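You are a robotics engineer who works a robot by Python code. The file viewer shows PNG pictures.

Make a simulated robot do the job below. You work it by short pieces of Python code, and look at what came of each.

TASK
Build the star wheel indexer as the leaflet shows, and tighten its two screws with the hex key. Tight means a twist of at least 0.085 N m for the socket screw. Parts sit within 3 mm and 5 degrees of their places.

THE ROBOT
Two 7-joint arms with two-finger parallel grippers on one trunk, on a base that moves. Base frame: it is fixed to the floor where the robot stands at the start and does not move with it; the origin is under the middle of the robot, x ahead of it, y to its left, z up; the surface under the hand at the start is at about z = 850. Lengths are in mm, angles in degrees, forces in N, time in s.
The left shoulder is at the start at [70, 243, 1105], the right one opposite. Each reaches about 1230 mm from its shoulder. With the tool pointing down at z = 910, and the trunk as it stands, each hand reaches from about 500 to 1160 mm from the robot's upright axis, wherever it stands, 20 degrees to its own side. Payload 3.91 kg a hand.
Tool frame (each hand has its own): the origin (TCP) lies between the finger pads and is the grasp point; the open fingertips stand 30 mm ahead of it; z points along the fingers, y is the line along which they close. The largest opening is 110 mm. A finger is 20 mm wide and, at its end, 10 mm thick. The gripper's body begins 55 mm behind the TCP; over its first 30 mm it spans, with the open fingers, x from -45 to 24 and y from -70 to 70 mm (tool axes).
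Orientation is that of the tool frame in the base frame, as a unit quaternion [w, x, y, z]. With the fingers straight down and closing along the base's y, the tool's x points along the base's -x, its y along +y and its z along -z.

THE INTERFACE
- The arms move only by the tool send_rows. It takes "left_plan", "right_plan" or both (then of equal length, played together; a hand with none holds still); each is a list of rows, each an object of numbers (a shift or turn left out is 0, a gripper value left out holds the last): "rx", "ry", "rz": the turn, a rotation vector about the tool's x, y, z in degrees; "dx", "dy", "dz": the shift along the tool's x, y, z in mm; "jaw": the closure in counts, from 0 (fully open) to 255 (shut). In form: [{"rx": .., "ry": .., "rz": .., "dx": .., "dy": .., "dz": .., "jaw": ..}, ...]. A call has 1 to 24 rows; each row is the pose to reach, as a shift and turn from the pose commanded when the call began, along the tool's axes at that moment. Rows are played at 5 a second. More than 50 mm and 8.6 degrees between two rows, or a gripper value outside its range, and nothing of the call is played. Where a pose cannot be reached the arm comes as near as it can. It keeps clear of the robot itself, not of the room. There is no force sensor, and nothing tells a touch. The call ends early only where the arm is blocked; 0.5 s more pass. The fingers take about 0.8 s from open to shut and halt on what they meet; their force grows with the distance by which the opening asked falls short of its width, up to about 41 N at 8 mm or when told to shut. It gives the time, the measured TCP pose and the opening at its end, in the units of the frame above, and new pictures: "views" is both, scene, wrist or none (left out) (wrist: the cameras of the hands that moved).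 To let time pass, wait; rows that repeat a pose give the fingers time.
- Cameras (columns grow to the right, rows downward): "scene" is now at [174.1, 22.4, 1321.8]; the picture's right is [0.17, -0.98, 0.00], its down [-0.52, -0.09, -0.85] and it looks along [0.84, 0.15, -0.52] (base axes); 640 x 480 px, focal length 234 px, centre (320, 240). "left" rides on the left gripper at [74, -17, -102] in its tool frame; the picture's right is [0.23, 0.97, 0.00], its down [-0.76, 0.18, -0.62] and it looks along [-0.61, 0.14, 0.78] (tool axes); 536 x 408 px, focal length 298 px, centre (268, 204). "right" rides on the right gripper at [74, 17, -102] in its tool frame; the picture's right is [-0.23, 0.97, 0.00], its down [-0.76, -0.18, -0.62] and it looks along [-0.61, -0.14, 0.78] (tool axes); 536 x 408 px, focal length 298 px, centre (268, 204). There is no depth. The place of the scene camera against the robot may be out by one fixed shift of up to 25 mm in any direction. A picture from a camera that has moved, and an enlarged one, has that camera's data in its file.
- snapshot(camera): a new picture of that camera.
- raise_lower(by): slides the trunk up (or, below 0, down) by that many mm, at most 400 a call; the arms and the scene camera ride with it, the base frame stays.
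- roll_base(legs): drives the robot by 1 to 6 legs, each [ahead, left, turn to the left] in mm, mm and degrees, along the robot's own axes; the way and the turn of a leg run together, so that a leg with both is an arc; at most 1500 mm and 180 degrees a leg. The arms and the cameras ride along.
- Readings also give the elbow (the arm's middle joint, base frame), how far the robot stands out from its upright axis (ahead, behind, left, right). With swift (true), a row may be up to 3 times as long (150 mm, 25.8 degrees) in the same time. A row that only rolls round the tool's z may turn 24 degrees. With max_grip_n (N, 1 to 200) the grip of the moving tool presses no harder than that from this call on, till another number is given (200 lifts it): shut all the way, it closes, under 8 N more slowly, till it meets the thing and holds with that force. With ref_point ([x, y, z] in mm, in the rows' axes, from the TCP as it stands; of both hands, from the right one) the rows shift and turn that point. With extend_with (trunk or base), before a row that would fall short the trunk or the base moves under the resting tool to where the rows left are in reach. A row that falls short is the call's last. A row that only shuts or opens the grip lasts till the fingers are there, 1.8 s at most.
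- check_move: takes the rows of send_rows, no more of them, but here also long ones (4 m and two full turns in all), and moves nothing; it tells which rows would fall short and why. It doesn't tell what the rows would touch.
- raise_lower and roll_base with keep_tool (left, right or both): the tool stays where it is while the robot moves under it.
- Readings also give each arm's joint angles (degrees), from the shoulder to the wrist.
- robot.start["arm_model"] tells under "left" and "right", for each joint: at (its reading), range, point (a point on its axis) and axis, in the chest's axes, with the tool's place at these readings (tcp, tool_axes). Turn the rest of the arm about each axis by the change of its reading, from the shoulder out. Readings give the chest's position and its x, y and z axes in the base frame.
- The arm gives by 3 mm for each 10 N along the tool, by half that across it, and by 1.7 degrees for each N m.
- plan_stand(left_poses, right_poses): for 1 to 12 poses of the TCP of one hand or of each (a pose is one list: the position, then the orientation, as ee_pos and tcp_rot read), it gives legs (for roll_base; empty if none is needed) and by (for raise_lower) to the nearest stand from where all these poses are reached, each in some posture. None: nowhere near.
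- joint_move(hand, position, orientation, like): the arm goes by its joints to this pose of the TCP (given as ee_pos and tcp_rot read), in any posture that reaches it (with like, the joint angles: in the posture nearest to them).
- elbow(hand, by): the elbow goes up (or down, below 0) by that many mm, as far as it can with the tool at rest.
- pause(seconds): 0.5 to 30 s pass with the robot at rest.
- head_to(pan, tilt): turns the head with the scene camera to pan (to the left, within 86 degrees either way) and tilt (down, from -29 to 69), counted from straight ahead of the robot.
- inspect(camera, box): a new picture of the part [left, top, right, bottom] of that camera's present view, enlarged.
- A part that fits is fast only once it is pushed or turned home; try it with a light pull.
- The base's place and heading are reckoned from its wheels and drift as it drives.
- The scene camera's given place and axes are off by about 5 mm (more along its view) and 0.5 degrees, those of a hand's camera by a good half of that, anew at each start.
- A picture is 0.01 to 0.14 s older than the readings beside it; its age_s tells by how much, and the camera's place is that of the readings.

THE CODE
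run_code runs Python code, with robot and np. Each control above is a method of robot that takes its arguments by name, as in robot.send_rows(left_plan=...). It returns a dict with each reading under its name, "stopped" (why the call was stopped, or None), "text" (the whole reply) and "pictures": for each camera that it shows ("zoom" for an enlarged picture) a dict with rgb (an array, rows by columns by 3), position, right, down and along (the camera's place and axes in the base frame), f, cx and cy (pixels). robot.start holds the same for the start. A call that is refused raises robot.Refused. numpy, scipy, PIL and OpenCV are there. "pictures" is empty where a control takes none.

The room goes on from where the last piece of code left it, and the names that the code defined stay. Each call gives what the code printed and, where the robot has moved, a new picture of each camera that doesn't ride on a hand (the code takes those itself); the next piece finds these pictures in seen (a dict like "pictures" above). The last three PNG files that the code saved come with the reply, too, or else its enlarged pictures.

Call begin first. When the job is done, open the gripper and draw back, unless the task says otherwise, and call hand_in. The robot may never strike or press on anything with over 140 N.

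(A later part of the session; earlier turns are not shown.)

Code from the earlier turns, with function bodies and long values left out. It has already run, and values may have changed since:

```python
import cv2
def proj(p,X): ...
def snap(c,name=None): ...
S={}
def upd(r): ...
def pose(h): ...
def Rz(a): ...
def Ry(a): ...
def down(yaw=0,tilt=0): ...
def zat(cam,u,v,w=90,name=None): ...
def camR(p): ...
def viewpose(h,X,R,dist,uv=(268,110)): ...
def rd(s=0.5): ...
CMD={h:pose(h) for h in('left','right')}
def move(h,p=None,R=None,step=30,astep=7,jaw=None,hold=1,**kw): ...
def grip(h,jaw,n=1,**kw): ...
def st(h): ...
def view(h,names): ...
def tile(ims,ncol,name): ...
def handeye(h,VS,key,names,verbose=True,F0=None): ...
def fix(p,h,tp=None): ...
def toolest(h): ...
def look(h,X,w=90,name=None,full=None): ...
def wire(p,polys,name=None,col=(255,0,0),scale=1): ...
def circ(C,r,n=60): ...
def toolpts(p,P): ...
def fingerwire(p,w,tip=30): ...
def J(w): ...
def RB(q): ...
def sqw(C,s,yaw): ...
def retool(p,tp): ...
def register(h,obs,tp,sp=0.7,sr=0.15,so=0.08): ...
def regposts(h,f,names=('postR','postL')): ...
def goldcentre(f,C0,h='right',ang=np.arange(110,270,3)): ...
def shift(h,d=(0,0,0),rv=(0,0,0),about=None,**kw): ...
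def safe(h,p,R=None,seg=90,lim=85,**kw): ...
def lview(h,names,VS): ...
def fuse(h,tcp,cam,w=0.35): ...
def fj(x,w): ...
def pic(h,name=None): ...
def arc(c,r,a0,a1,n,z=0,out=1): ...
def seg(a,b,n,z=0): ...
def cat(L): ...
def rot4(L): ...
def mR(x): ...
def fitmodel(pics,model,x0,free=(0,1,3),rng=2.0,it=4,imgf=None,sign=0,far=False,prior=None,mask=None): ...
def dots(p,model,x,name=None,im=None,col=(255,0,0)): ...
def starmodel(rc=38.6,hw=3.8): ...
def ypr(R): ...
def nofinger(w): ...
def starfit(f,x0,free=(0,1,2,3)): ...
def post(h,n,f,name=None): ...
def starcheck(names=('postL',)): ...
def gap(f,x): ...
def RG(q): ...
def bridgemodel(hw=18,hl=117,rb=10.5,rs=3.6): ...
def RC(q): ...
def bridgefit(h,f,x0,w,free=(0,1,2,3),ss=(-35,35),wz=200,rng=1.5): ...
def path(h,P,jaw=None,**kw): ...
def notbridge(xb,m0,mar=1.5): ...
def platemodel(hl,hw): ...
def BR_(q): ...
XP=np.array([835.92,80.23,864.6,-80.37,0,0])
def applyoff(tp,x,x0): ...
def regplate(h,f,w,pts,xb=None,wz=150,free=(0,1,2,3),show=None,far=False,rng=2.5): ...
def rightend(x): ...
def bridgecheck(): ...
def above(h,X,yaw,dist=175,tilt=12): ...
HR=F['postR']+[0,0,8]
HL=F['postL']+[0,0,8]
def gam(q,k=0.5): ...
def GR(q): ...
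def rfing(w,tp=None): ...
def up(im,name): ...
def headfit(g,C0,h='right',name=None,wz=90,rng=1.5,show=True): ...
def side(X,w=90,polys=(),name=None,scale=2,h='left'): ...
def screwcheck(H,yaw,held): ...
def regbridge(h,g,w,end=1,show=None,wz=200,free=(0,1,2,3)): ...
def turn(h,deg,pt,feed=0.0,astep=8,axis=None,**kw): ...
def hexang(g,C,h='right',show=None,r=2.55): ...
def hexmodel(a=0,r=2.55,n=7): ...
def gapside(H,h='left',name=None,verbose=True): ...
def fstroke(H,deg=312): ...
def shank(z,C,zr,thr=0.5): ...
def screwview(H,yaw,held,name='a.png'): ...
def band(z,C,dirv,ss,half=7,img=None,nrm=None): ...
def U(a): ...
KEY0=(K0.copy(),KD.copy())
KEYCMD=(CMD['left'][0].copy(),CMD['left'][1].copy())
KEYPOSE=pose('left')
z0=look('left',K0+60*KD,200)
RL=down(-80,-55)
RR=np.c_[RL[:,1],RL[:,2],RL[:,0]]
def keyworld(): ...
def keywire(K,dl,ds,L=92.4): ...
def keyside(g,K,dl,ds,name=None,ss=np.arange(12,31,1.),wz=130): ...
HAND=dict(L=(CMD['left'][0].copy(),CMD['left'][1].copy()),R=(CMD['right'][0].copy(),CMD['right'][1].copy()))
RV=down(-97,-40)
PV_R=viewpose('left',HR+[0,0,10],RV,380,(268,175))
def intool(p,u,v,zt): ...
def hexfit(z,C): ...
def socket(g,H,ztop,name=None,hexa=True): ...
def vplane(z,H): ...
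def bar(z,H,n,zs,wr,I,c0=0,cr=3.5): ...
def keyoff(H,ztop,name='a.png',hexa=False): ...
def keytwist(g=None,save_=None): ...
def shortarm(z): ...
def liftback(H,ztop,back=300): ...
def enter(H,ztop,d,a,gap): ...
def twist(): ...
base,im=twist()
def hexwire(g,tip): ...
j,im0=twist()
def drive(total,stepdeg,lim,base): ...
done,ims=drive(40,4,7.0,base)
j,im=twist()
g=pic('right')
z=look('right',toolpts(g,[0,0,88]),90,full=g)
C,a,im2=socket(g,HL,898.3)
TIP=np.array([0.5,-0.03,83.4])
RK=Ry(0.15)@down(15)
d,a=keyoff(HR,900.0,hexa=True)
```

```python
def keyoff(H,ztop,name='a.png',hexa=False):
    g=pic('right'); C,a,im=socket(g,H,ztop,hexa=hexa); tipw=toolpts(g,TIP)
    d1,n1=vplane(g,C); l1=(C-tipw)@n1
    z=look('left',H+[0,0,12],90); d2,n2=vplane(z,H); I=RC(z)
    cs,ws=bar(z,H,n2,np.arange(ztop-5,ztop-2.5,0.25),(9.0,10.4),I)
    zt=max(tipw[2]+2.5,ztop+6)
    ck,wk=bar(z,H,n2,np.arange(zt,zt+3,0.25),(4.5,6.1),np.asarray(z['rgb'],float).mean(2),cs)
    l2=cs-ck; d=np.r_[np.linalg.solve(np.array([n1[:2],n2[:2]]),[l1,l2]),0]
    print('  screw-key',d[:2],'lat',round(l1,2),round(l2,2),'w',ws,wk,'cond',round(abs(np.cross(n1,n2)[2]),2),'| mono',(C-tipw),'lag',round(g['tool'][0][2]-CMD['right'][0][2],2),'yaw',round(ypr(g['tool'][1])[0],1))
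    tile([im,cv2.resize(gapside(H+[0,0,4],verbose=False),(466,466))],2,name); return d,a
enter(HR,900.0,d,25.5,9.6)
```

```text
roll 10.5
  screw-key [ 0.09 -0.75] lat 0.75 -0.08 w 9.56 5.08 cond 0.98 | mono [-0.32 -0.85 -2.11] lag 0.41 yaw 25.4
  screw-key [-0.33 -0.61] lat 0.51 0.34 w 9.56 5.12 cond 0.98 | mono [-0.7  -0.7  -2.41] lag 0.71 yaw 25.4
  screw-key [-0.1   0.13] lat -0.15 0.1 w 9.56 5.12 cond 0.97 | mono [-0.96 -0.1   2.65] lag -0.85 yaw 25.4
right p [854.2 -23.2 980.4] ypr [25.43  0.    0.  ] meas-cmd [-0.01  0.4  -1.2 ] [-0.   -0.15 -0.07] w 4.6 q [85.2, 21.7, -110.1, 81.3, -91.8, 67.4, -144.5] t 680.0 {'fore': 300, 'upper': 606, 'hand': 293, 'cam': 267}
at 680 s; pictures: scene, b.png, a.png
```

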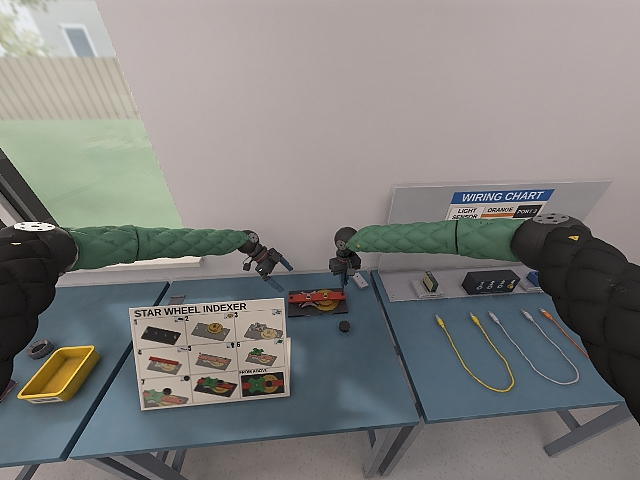

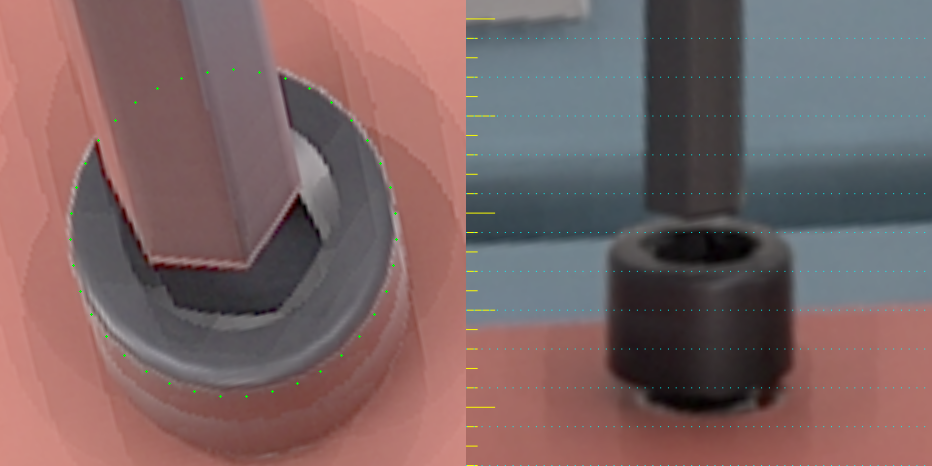

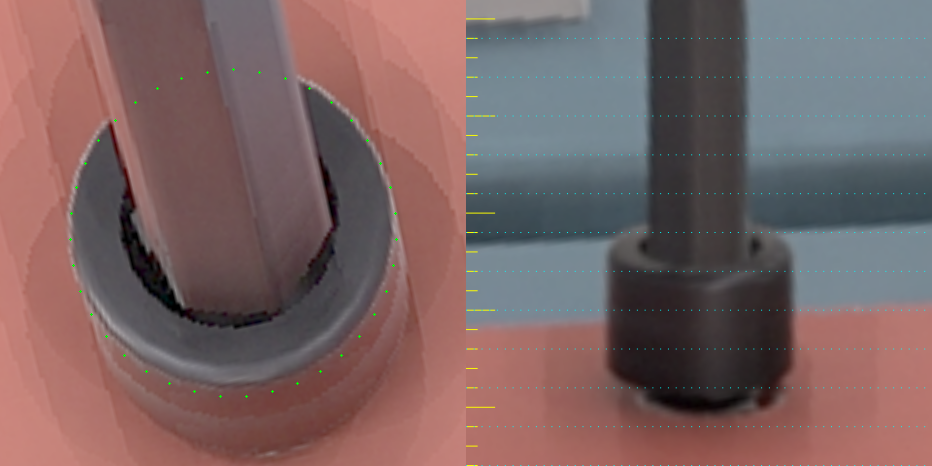

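```python
shift('right',[0,0,-1.6],step=1); rd(); st('right'); j,im=twist(); print('twist',np.degrees((base-j)*0.05/22))
done,ims=drive(300,100,1.5,base); st('right')
turn('right',5,TIP); d,a=liftback(HR,899.2,back=300); st('right')
```

```text
right p [854.6 -22.1 980.1] ypr [25.43  0.    0.  ] meas-cmd [0.39 1.5  0.1 ] [-0.   -0.15 -0.07] w 4.6 q [85.1, 21.6, -110.1, 81.2, -91.8, 67.3, -144.6] t 681.7 {'fore': 299, 'upper': 605, 'hand': 292, 'cam': 266}
twist 0.3224830926755907
100 twist 0.24 w 4.2 yawlag -0.06 zlag -0.2 q7 -44.7
200 twist 0.27 w 4.6 yawlag -0.34 zlag -1.7 q7 55.5
300 twist 0.29 w 4.6 yawlag 0.13 zlag -1.4 q7 155.2
right p [854.7 -23.5 977.8] ypr [85.63 -0.41 -0.07] meas-cmd [ 0.92 -0.16 -1.37] [ 0.4  -0.25  0.13] w 4.6 q [84.2, 22.4, -108.0, 81.6, -93.0, 68.5, 155.2] t 690.6 {'fore': 301, 'upper': 606, 'hand': 295, 'cam': 341}
  hex corner dir 29.0 score 17.2 0.3 0.2
  screw-key [-0.58  1.1 ] lat -1.24 0.56 w 9.6 4.88 cond 0.94 | mono [-1.28  0.84 -5.97] lag -1.6 yaw 31.6
right p [855.4 -23.7 988.1] ypr [31.58  0.17 -0.19] meas-cmd [ 1.22 -0.15 -2.07] [-0.25 -0.1  -0.42] w 4.4 q [85.6, 22.0, -109.5, 81.8, -91.7, 68.3, -150.7] t 697.2 {'fore': 303, 'upper': 608, 'hand': 295, 'cam': 277}
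at 697 s; pictures: scene, a.png
```

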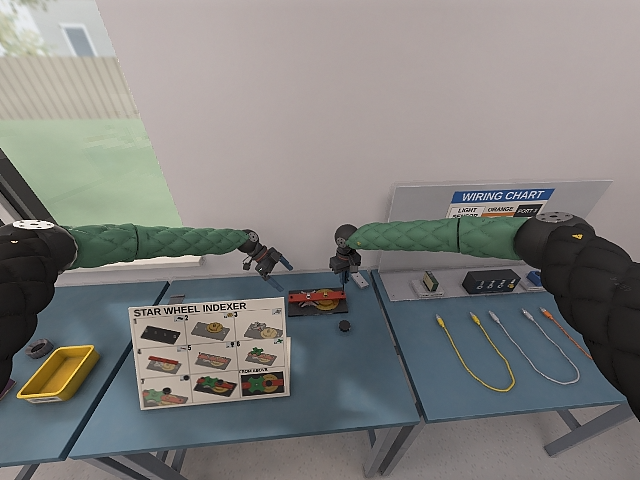

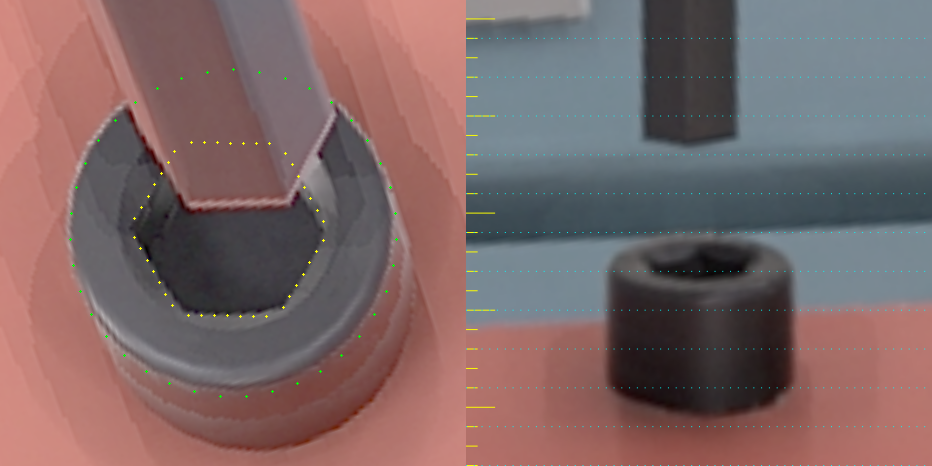

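```python
enter(HR,899.2,d*0.8,30,6.4)
shift('right',[0,0,-1.2],step=1); rd(); st('right'); side(HR+[0,0,5],name='b.png',scale=1)
```

```text
roll -2.0
  screw-key [-0.01 -0.78] lat 0.74 0.02 w 9.6 4.92 cond 0.96 | mono [-0.73 -1.02 -0.73] lag -1.74 yaw 30.0
  screw-key [0.47 0.33] lat -0.16 -0.48 w 9.6 4.88 cond 0.95 | mono [-0.15  0.12 -1.18] lag -1.29 yaw 30.0
  screw-key [-0.04  0.1 ] lat -0.11 0.04 w 9.56 4.92 cond 0.95 | mono [-0.83 -0.17  1.73] lag -0.7 yaw 30.1
right p [855.2 -23.9 980.9] ypr [30.13  0.22  0.06] meas-cmd [ 1.29 -0.92 -0.67] [-0.06  0.07  0.13] w 4.4 q [85.0, 21.8, -109.5, 81.5, -92.1, 67.9, -149.2] t 702.8 {'fore': 300, 'upper': 605, 'hand': 293, 'cam': 273}
right p [854.5 -23.6 980.2] ypr [30.02  0.36 -0.02] meas-cmd [ 0.59 -0.62 -0.17] [-0.2   0.15  0.02] w 4.4 q [84.9, 21.7, -109.5, 81.2, -92.0, 67.9, -149.3] t 704.0 {'fore': 301, 'upper': 604, 'hand': 294, 'cam': 274}
at 704 s; pictures: scene, a.png, b.png
```

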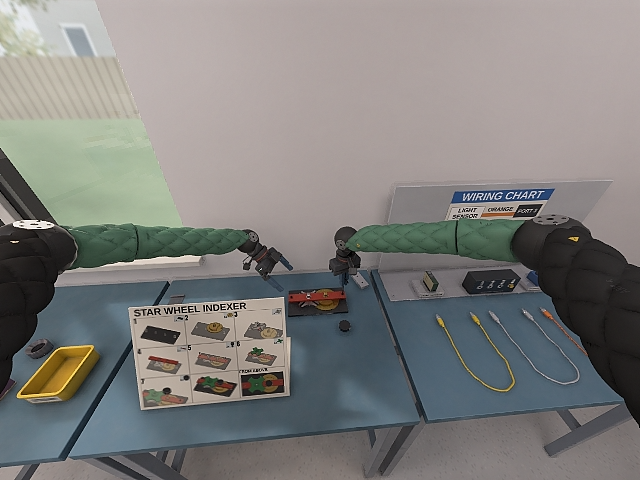

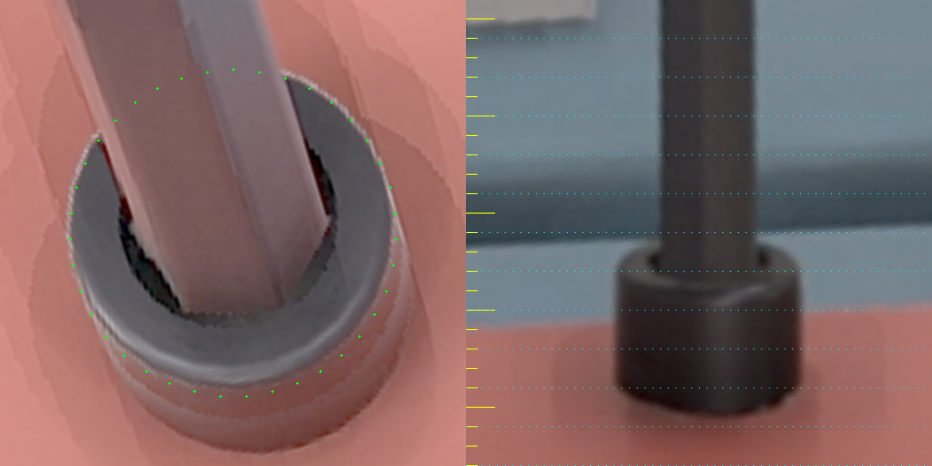

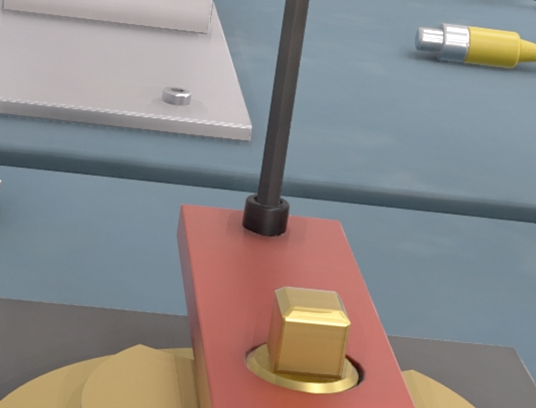

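```python
shift('right',[0,0,-0.5]); done,ims=drive(160,40,0.9,base)
if done==160: done2,ims=drive(150,15,0.9,base)
st('right'); gapside(HR,name='a.png');
```

```text
40 twist 0.08 w 4.4 yawlag -0.1 zlag -1.1 q7 -108.6
80 twist 0.07 w 4.4 yawlag -0.31 zlag -0.9 q7 -68.5
120 twist 0.06 w 4.4 yawlag -0.32 zlag -1.1 q7 -29.0
160 twist 0.08 w 4.4 yawlag -0.1 zlag -1.1 q7 11.0
15 twist 0.1 w 4.4 yawlag 0.06 zlag -1.1 q7 26.0
30 twist 0.11 w 4.4 yawlag 0.04 zlag -1.0 q7 40.9
45 twist 0.12 w 4.4 yawlag -0.07 zlag -1.0 q7 56.0
60 twist 0.1 w 4.4 yawlag -0.21 zlag -1.1 q7 70.8
75 twist 0.08 w 4.4 yawlag -0.07 zlag -1.2 q7 86.1
90 twist 0.15 w 4.4 yawlag -0.39 zlag -1.2 q7 101.0
105 twist 0.15 w 4.4 yawlag -0.18 zlag -1.2 q7 116.1
120 twist 0.2 w 4.4 yawlag -0.05 zlag -1.2 q7 131.1
135 twist 0.32 w 4.4 yawlag -0.06 zlag -0.7 q7 145.8
150 twist 1.02 w 4.4 yawlag 0.18 zlag -0.7 q7 160.7
right p [853.9 -22.6 978.3] ypr [80.18 -0.07  0.09] meas-cmd [ 0.36  0.16 -0.71] [ 0.09 -0.08  0.18] w 4.4 q [83.7, 22.4, -107.1, 81.7, -93.6, 69.5, 160.7] t 717.9 {'fore': 299, 'upper': 603, 'hand': 293, 'cam': 333}
  elev 18.8
at 718 s; pictures: scene, a.png
```

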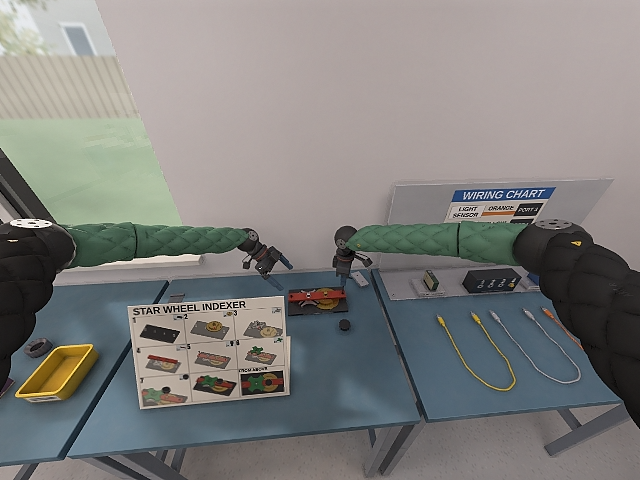

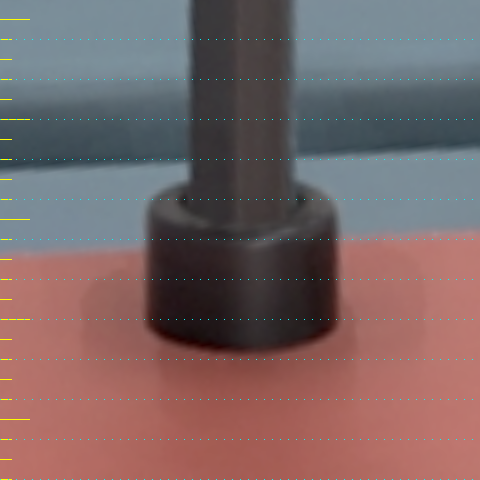

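```python
turn('right',5,TIP); d,a=liftback(HR,898.4,back=300); st('right')
```

```text
hex corner dir 31.0 score 18.3 0.3 0.1
  screw-key [-0.44  0.02] lat -0.13 0.44 w 9.6 5.04 cond 0.97 | mono [-0.95 -0.12 -7.66] lag -0.54 yaw 26.2
right p [854.6 -22.3 989.6] ypr [26.24  0.03 -0.11] meas-cmd [ 0.68  0.7  -0.41] [-0.11 -0.18 -0.26] w 4.4 q [85.3, 22.2, -108.7, 82.0, -92.2, 68.8, -145.2] t 724.7 {'fore': 302, 'upper': 607, 'hand': 294, 'cam': 269}
at 725 s; pictures: scene, a.png
```

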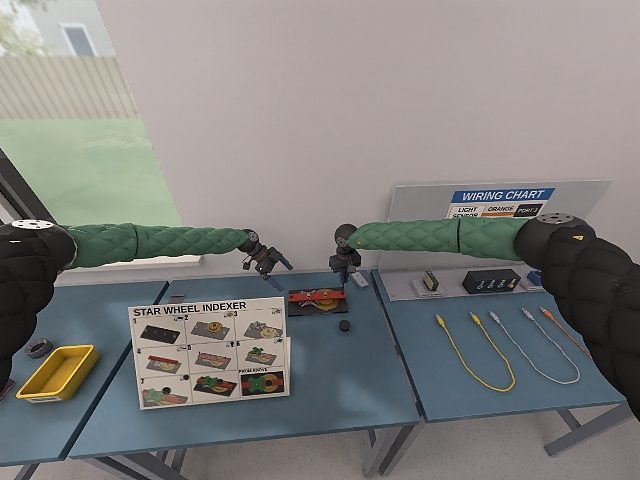

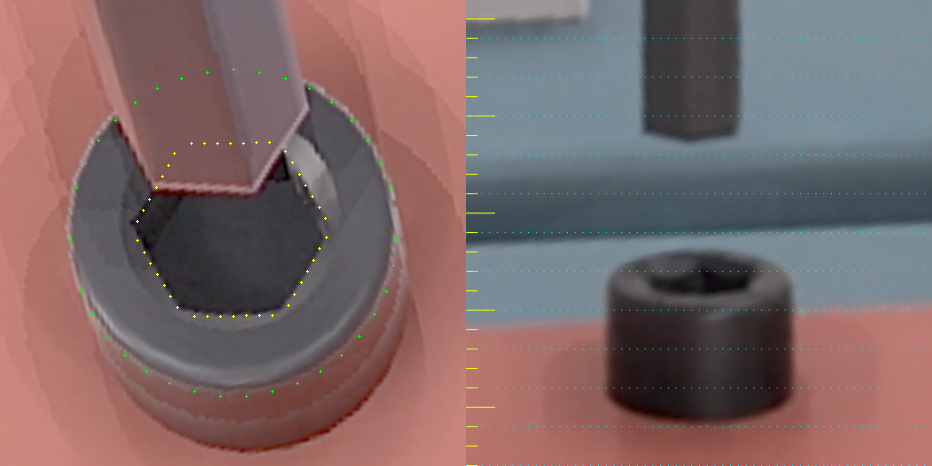

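```python
enter(HR,898.4,d*0.7,28,7.6)
shift('right',[0,0,-1.4],step=1); rd(); st('right')
```

```text
roll 1.5
  screw-key [0.09 0.56] lat -0.51 -0.1 w 9.6 5.0 cond 0.96 | mono [-0.64  0.34 -1.17] lag -0.74 yaw 27.7
  screw-key [0.07 0.57] lat -0.53 -0.08 w 9.6 4.96 cond 0.96 | mono [-0.66  0.35 -1.17] lag -0.74 yaw 27.7
  screw-key [-0.14  0.02] lat -0.06 0.14 w 9.6 5.0 cond 0.96 | mono [-0.65 -0.13  1.84] lag -0.25 yaw 27.7
right p [854.8 -23.5 979.8] ypr [27.66  0.11  0.03] meas-cmd [ 1.12 -1.06 -0.41] [-0.03 -0.04 -0.34] w 4.4 q [84.7, 21.9, -108.8, 81.4, -92.5, 68.4, -146.8] t 730.4 {'fore': 300, 'upper': 604, 'hand': 293, 'cam': 270}
right p [854.4 -23.6 979.2] ypr [27.66  0.03 -0.11] meas-cmd [ 0.72 -1.16  0.39] [-0.11 -0.18 -0.34] w 4.4 q [84.6, 22.0, -108.9, 81.6, -92.7, 68.2, -146.6] t 731.6 {'fore': 299, 'upper': 604, 'hand': 293, 'cam': 270}
at 732 s; pictures: scene, b.png, a.png
```

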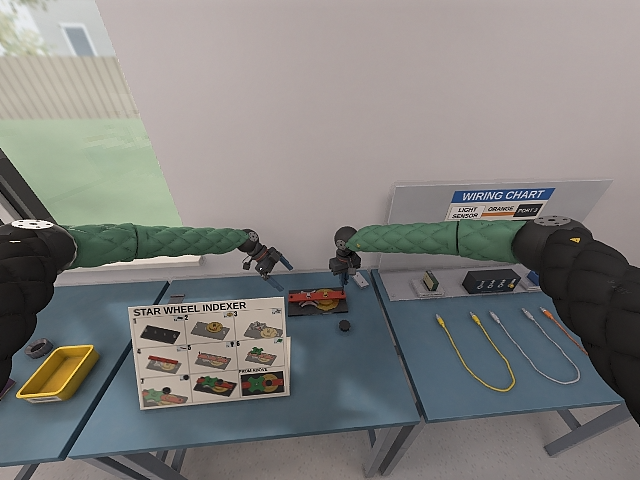

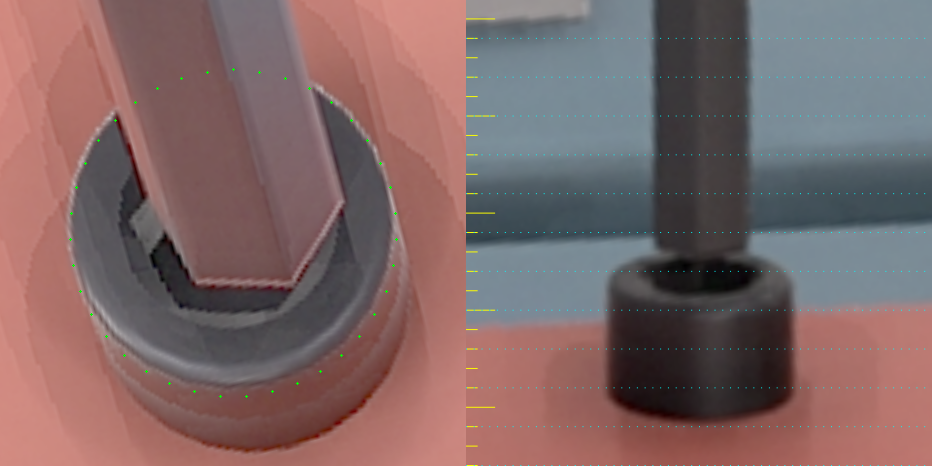

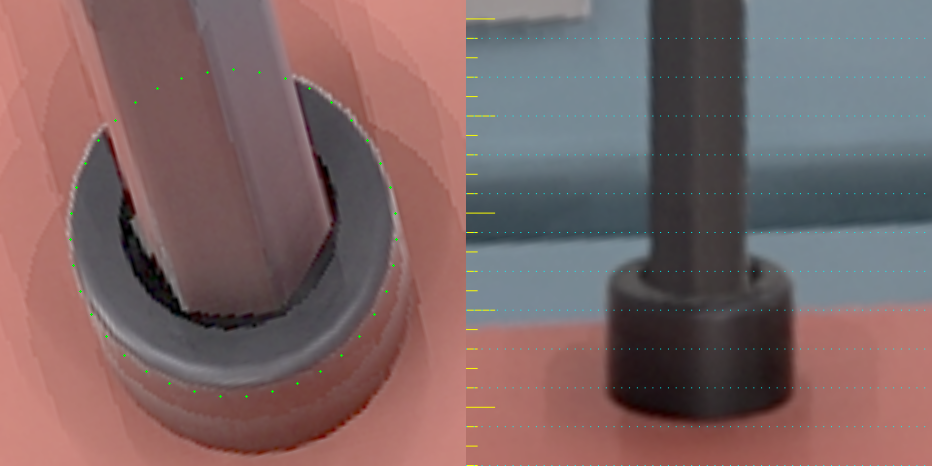

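```python
grip('right',255,max_grip_n=22); rd(); j,im0=twist(); print('twist',np.degrees((base-j)*0.05/22),S['right_width'])
done,ims=drive(45,5,7.0,base)
if done==45: done2,ims=drive(44,4,7.0,base)
tile([im0]+ims[-3:],4,'a.png')
```

```text
twist 0.39818871854979565 4.7
5 twist 0.33 w 4.7 yawlag -0.04 zlag -0.7 q7 -141.8
10 twist 1.51 w 4.7 yawlag -0.05 zlag -0.7 q7 -137.1
15 twist 2.21 w 4.7 yawlag 0.33 zlag -0.8 q7 -132.1
20 twist 2.86 w 4.7 yawlag 0.02 zlag 0.2 q7 -127.0
25 twist 2.99 w 4.8 yawlag -0.14 zlag 0.2 q7 -121.9
30 twist 3.39 w 4.8 yawlag 0.05 zlag 0.2 q7 -117.3
35 twist 4.06 w 4.9 yawlag 0.12 zlag 0.1 q7 -112.2
40 twist 4.16 w 4.9 yawlag -0.06 zlag 0.2 q7 -106.7
45 twist 5.5 w 5.0 yawlag -0.02 zlag 0.2 q7 -102.2
4 twist 5.96 w 5.0 yawlag 0.13 zlag 0.2 q7 -98.0
8 twist 6.8 w 5.2 yawlag 0.4 zlag 0.1 q7 -94.2
12 twist 8.41 w 5.5 yawlag 0.15 zlag 0.2 q7 -90.0
at 740 s; pictures: scene, a.png
```

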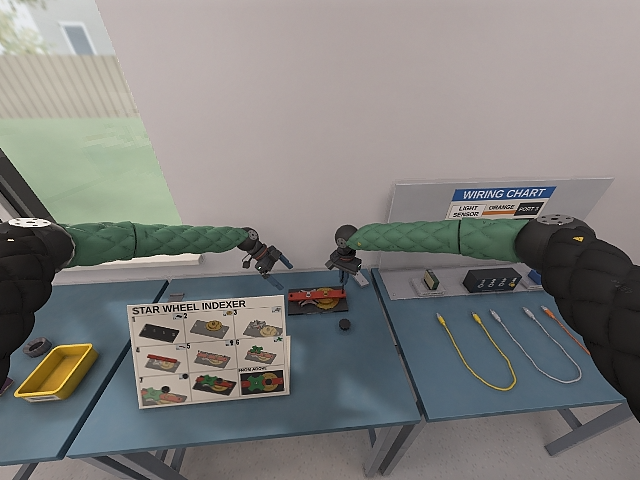

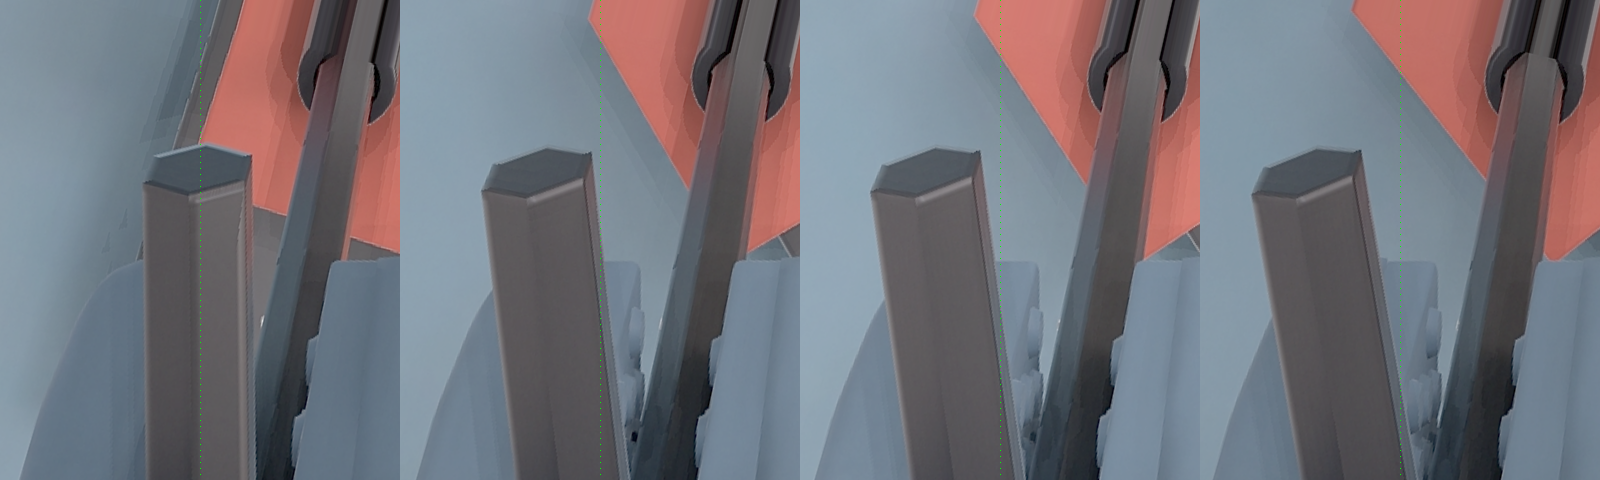

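```python
turn('right',8,TIP,astep=4); grip('right',255,max_grip_n=41); turn('right',4,TIP,astep=4); rd()
shift('right',[0,0,16],step=2.5); rd(); st('right')
j,im=twist(); print('twist',np.degrees((base-j)*0.05/22),S['right_width'])
g=pic('right'); z=look('right',toolpts(g,[0,0,88]),90,full=g); C,a,im2=socket(g,HR,898.3); A_RIGHT=a; print(C)
tile([cv2.resize(wire(gam(z,.7),hexwire(g,TIP),col=(0,255,0),scale=2)[200:680,336:736],(400,480)),im,cv2.resize(im2,(480,480))[:,40:440],gapside(HR)[:,40:440]],4,'a.png')
fl=pic('left'); up(wire(fl,[np.array([[1,1,0],[1,-1,0],[-1,-1,0],[-1,1,0],[1,1,0]])*[120,65,0]@Rz(XP[3]).T+XP[:3]],scale=2),'b.png')
```

```text
right p [854.8 -21.9 994.3] ypr [-17.36  -0.15  -0.21] meas-cmd [ 1.06  0.92 -0.35] [-0.24 -0.23 -0.36] w 4.3 q [86.0, 22.3, -108.7, 82.6, -91.9, 69.1, -101.3] t 746.2 {'fore': 303, 'upper': 609, 'hand': 292, 'cam': 224}
twist 0.8246953366638404 4.3
  hex corner dir 51.0 score 21.6 0.3 -0.2
[853.54 -23.09 898.3 ]
  elev 18.8
at 746 s; pictures: scene, a.png, b.png
```

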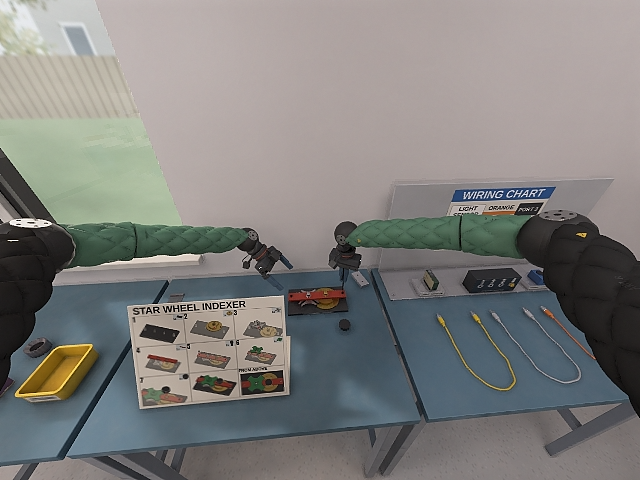

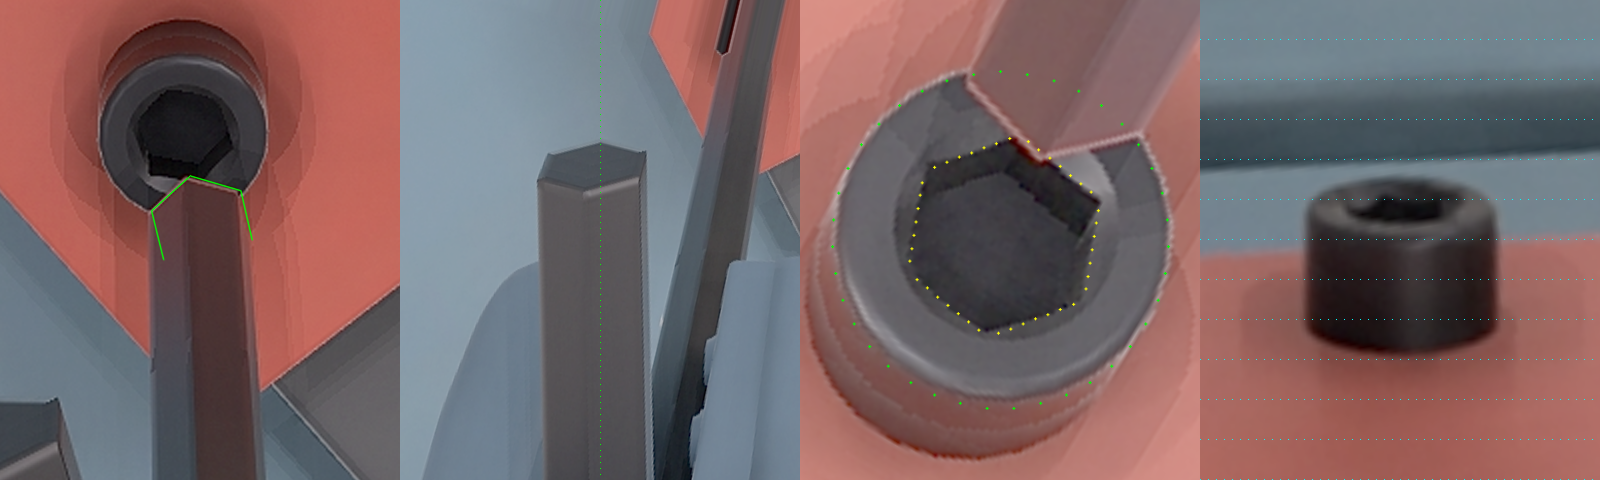

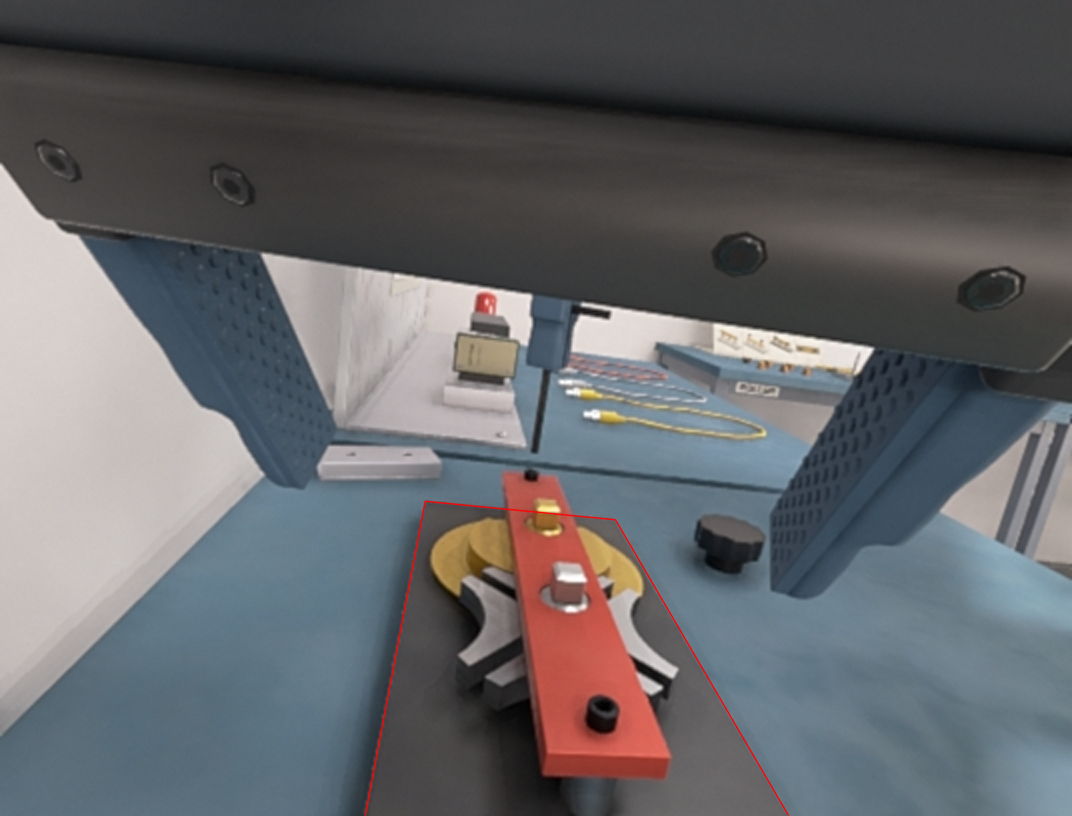

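```python
grip('left',J(26))
move('right',[840,-60,1100],step=20); turn('right',-153,[0,0,0],astep=20); st('right')
print(safe('left',[810,300,1120],down(-90,-45)),safe('left',HAND['L'][0]-RL@[0,0,80],RL)); st('left')
move('right',[790,-60,1280],down(-170)); move('right',HAND['R'][0],RR,step=15); rd(); st('right')
def lefttarget():
    P,R=pose('right'); return P+R@TIP-RL@[14.7,0,23.3]
T=lefttarget(); print(T,HAND['L'][0],pose('left')[0]-CMD['left'][0])
fl=pic('left','a.png')
```

```text
right p [ 840.1  -59.2 1099.3] ypr [-169.79   -0.11   -0.01] meas-cmd [ 0.1  0.8 -0.7] [-0.01 -0.04  0.21] w 4.3 q [93.3, 27.8, -108.5, 90.1, -87.5, 72.7, 51.3] t 753.0 {'fore': 358, 'upper': 664, 'hand': 307, 'cam': 368}
True True
left p [ 748.6  154.7 1276. ] ypr [-79.94 -54.83  -0.19] meas-cmd [-0.02  0.16  0.11] [ 0.15  0.14 -0.1 ] w 25.8 q [101.6, 57.6, -108.0, 112.6, 131.6, -34.7, -49.9] t 760.5 {'fore': 303, 'upper': 409, 'hand': 211, 'cam': 208}
right p [ 771.9   27.9 1269.2] ypr [-170.17    0.11  -35.15] meas-cmd [ 0.71 -0.83 -0.98] [ 0.17 -0.08 -0.17] w 4.3 q [90.3, 34.8, -90.6, 100.4, -68.6, 60.9, 49.9] t 765.6 {'fore': 429, 'upper': 695, 'hand': 254, 'cam': 379}
[ 762.46   85.84 1226.43] [ 760.   90. 1230.] [-0.22  0.26  0.41]
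at 766 s; pictures: scene, a.png
```

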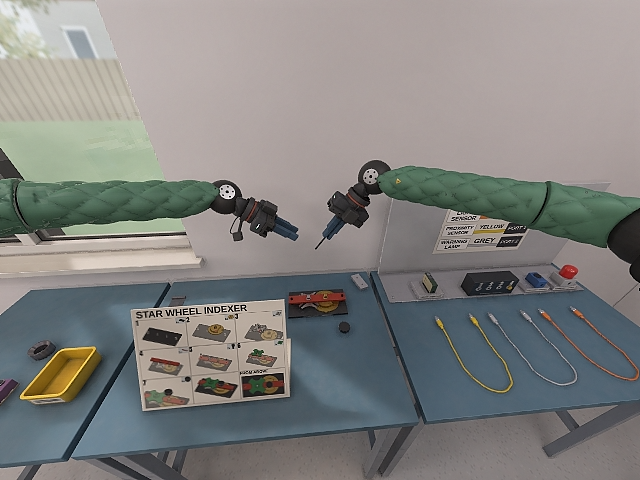

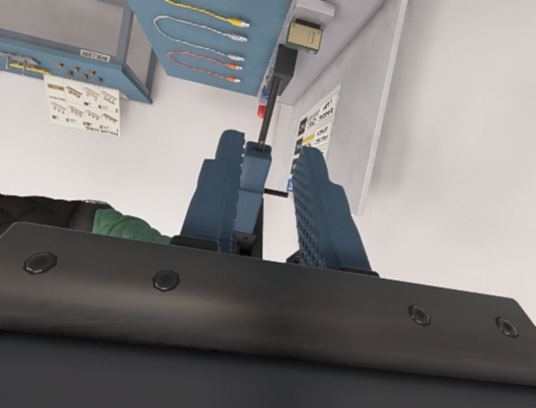

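```python
move('left',T-RL@[0,0,25],RL,step=12); move('left',T,RL,step=6); rd(); st('left')
fl=pic('left'); zl=look('left',toolpts(fl,[0,0,23.3]),150,full=fl)
g=pic('right'); zr=look('right',toolpts(g,[0,0,70]),130,full=g)
K=toolpts(fl,[0,0,23.3]); print(band(zl,K,fl['tool'][1][:,0],np.arange(-20,12,2.),nrm=fl['tool'][1][:,1],half=7))
tile([wire(gam(zl,.7),[toolpts(fl,[[14.7,0,23.3],[-40,0,23.3]])]),gam(zr,.7)['rgb']],2,'a.png')
sc=snap('scene'); u,v=proj(sc,K); zsn=zat('scene',u,v,107,'b.png')
```

```text
left p [ 761.9   86.1 1225.8] ypr [-79.81 -54.86  -0.26] meas-cmd [-0.56  0.26 -0.63] [ 0.11  0.17 -0.02] w 25.8 q [98.0, 49.9, -110.1, 110.1, 128.5, -27.4, -47.8] t 769.7 {'fore': 262, 'upper': 377, 'hand': 197, 'cam': 173}
(array([ 0.  , -0.44]), np.float64(5.76), np.float64(0.004259221825574561), array([ 0.98,  0.17, -0.  ]))
at 770 s; pictures: scene, a.png, b.png
```

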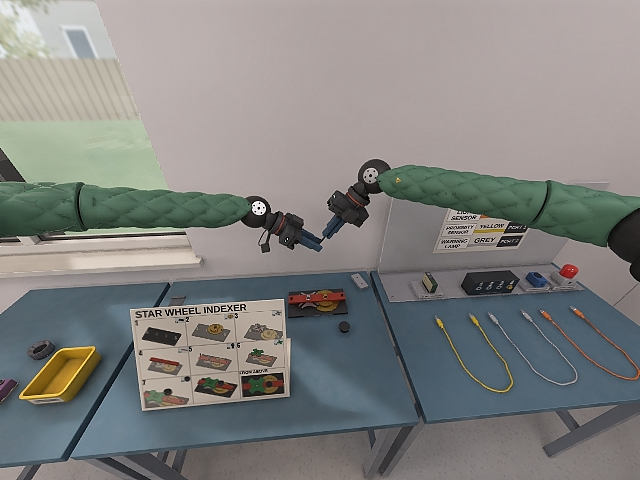

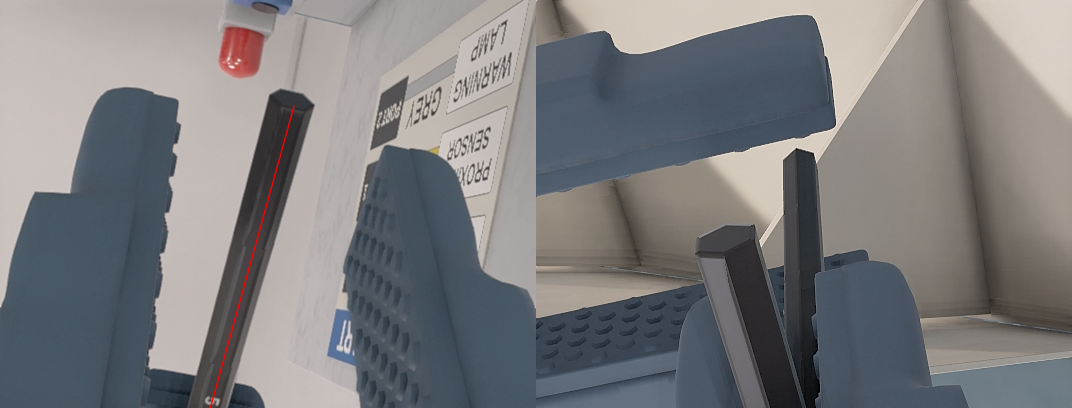

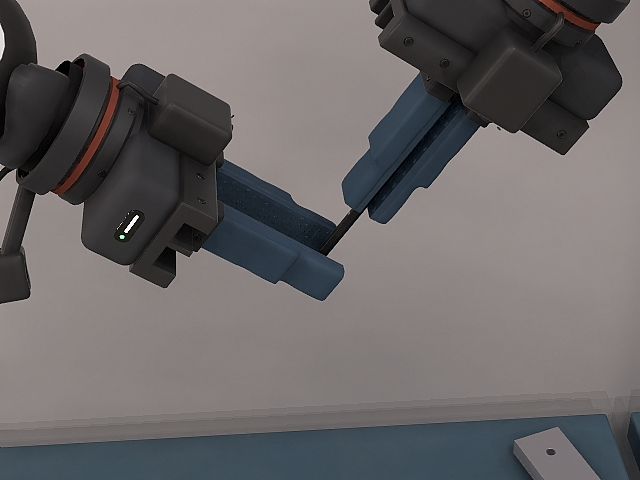

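```python
shift('left',CMD['left'][1]@[0,-0.3,0.7]); grip('left',J(11)); grip('left',255,max_grip_n=35); rd(); print(S['left_width'],S['right_width'])
if 3.5<S['left_width']<6.2:
    grip('right',J(30)); shift('right',CMD['right'][1]@[0,0,-70],step=10); rd()
g=pic('right'); K,dl,ds=keyworld(); z=look('right',K+10*ds+20*dl,160,full=g); wire(z,keywire(K,dl,ds),'a.png',scale=1)
sc=snap('scene'); u,v=proj(sc,K+40*dl); zsn=zat('scene',u,v,107); wire(zsn,keywire(K,dl,ds)+fingerwire(dict(tool=pose('left')),5),'b.png'); print(S['left_width'])
```

```text
4.0 4.4
4.0
at 777 s; pictures: scene, a.png, b.png
```

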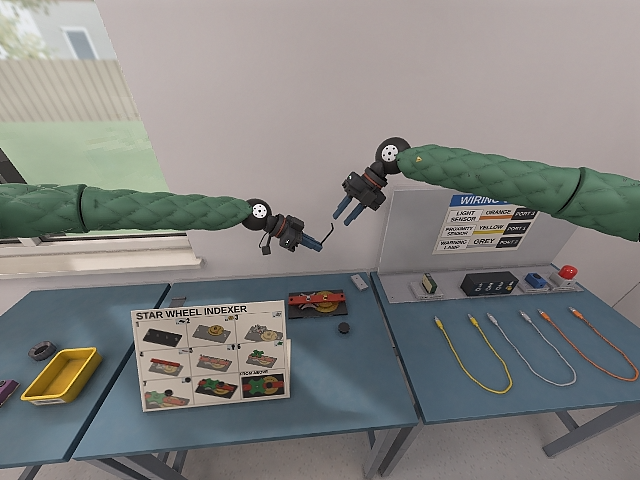

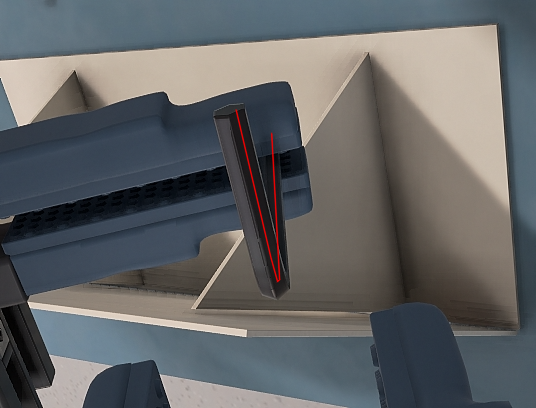

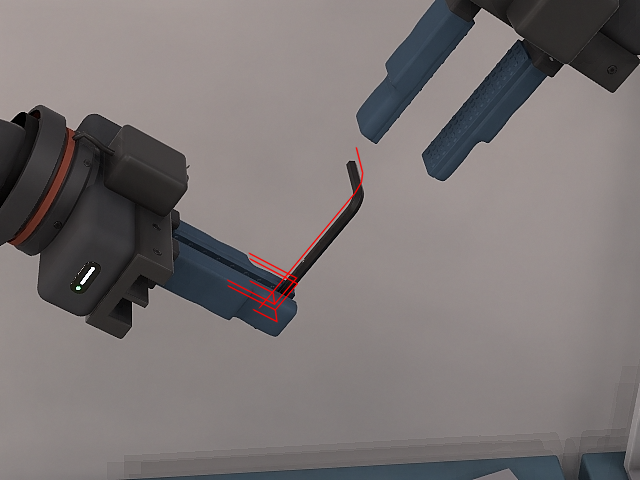

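```python
move('right',[760,-190,1300],down(-170)); turn('right',180,[0,0,0],astep=20); move('right',[720,-200,1130],down(10)); st('right')
print(safe('left',[780,260,1260],down(-80),seg=60),safe('left',[780,330,1250],down(-10)),safe('left',[770,440,1150],down(60)),safe('left',[750,462,1020],KEYCMD[1])); st('left')
r=upd(robot.elbow(hand='left',by=150)); st('left')
print(safe('left',KEYPOSE[0]+[1,-1,30],KEYCMD[1],seg=35,step=12)); r=upd(robot.elbow(hand='left',by=80)); rd(); st('left')
fl=pic('left','a.png')
```

```text
right p [ 719.  -200.3 1128.8] ypr [ 9.87 -0.01  0.11] meas-cmd [-1.  -0.3 -1.2] [ 0.11  0.01 -0.13] w 30.3 q [87.8, 48.6, -99.9, 111.6, -96.1, 79.4, -126.1] t 784.2 {'fore': 425, 'upper': 735, 'hand': 368, 'cam': 388}
True True True True
left p [ 747.   463.8 1022.2] ypr [111.44  -0.22  -0.12] meas-cmd [-3.   1.8  2.2] [ 0.25 -0.03  0.04] w 4.0 q [96.1, 61.0, -122.1, 98.7, 88.4, -62.9, 148.7] t 801.2 {'fore': 189, 'upper': 402, 'hand': 178, 'cam': 194}
left p [ 749.1  462.6 1020.7] ypr [111.44  -0.16  -0.03] meas-cmd [-0.9  0.6  0.7] [0.16 0.03 0.04] w 4.0 q [111.0, 52.5, -146.3, 98.4, 98.9, -49.6, 147.8] t 802.7 {'fore': 202, 'upper': 449, 'hand': 179, 'cam': 194}
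True
left p [726.9 457.6 922. ] ypr [111.35  -0.09   0.06] meas-cmd [-1.3  0.1  1.5] [ 0.06  0.09 -0.05] w 4.0 q [88.1, 58.9, -122.8, 96.4, 83.9, -55.7, 151.2] t 808.8 {'fore': 114, 'upper': 355, 'hand': 157, 'cam': 175}
at 809 s; pictures: scene, a.png
```

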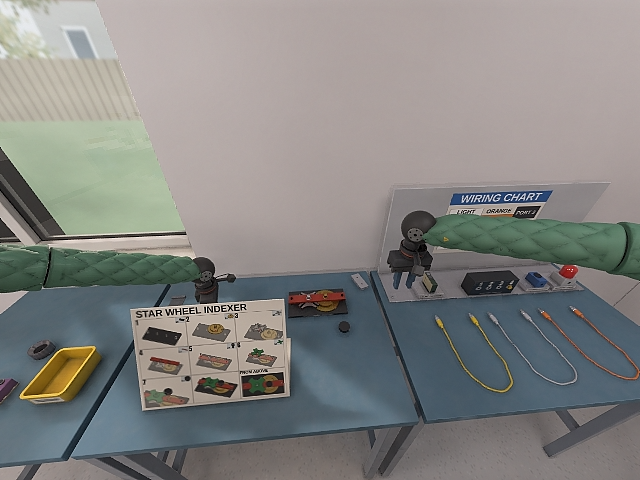

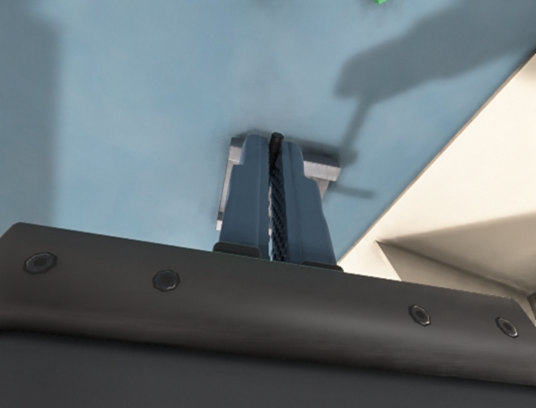

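```python
d=KEYPOSE[0]-pose('left')[0]; print(d)
shift('left',[d[0]*0.7,d[1]*0.7,d[2]+6],step=6); shift('left',[0,0,-5.7],step=2); rd(); st('left'); print(KEYPOSE[0])
z=look('left',KEY0[0]+60*KEY0[1],200); tile([gam(z0,.7)['rgb'],gam(z,.7)['rgb']],2,'a.png'); print(z0['cx'],z0['cy'],z['cx'],z['cy'])
```

```text
[  0.3   0.9 -31.5]
left p [727.  458.7 890.9] ypr [111.35  -0.09   0.06] meas-cmd [-1.41  0.57  1.6 ] [ 0.06  0.09 -0.05] w 4.0 q [85.2, 57.6, -122.4, 94.0, 83.3, -53.7, 150.9] t 812.4 {'fore': 97, 'upper': 335, 'hand': 160, 'cam': 185}
[727.2 458.5 890.5]
289.4 236.2 284.1 236.2
at 812 s; pictures: scene, a.png
```

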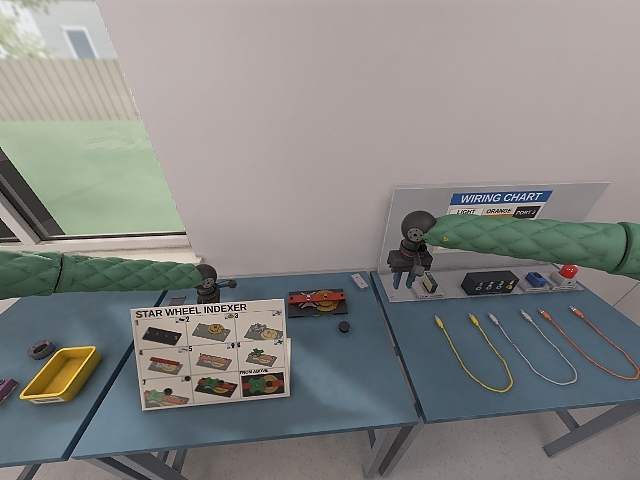

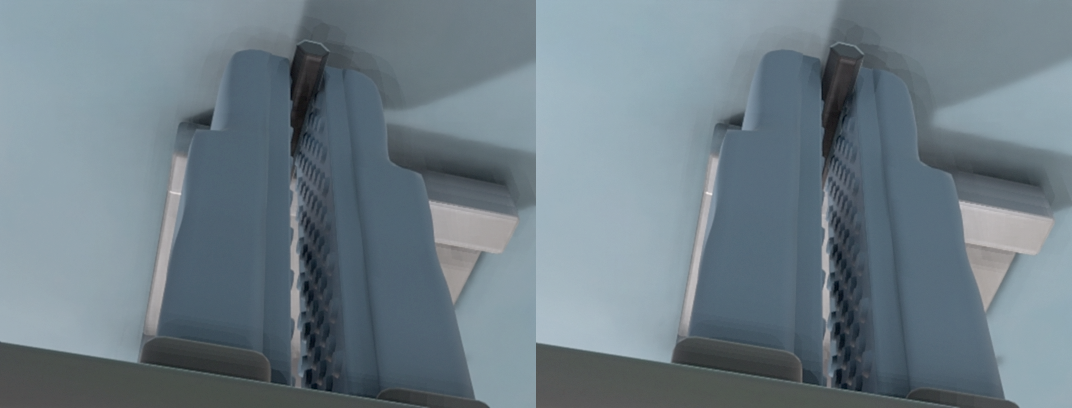

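```python
shift('left',[0,0,-0.7]); grip('left',J(9)); grip('left',J(28)); shift('left',[3,0,75],step=12); grip('left',J(70)); rd(); st('left')
fl=pic('left'); z=look('left',KEY0[0]+40*KEY0[1],220,full=fl); wire(z,keywire(KEY0[0],KEY0[1],U(-158.6)),'a.png');
```

```text
left p [731.8 459.7 962.8] ypr [111.35  -0.22   0.29] meas-cmd [ 0.39  1.57 -0.8 ] [ 0.1   0.35 -0.05] w 70.5 q [92.6, 60.3, -123.3, 98.7, 85.9, -59.2, 150.5] t 817.6 {'fore': 139, 'upper': 374, 'hand': 161, 'cam': 176}
at 818 s; pictures: scene, a.png
```

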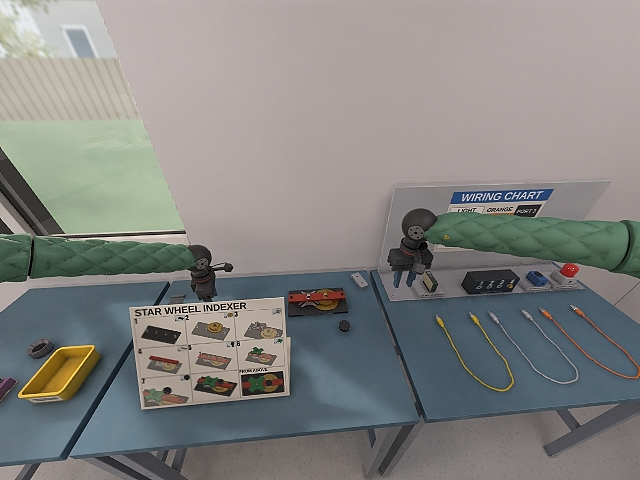

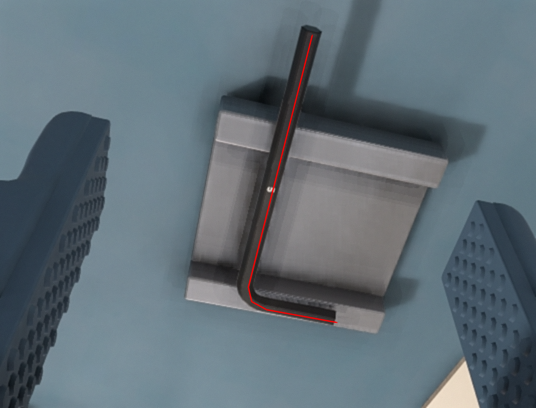

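```python
DI=np.array([768,345,868.])
R=down(60); P=viewpose('left',DI,R,240,(268,115)); print(safe('left',P+[10,0,0],R)); rd(); st('left')
fd2=pic('left'); zd2=look('left',DI,220,'a.png',fd2)
R=down(-80); P=viewpose('left',DI,R,240,(268,150)); print(safe('left',P+[10,0,0],R)); rd(); st('left')
fd3=pic('left'); zd3=look('left',DI,220,'b.png',fd3)
```

```text
True
left p [770.7 330.7 990.7] ypr [60.26 -0.09  0.61] meas-cmd [-1.95  1.92 -0.23] [0.38 0.48 0.26] w 70.5 q [91.8, 50.2, -118.8, 98.7, 86.3, -62.9, 109.3] t 822.1 {'fore': 174, 'upper': 329, 'hand': 177, 'cam': 130}
True
left p [759.7 384.5 980.1] ypr [-80.18   0.     0.  ] meas-cmd [-2.46  1.5   0.53] [ 0.   -0.   -0.18] w 70.5 q [88.2, 55.5, -114.9, 98.4, 84.3, -63.8, -35.6] t 830.0 {'fore': 158, 'upper': 333, 'hand': 176, 'cam': 176}
at 830 s; pictures: scene, a.png, b.png
```

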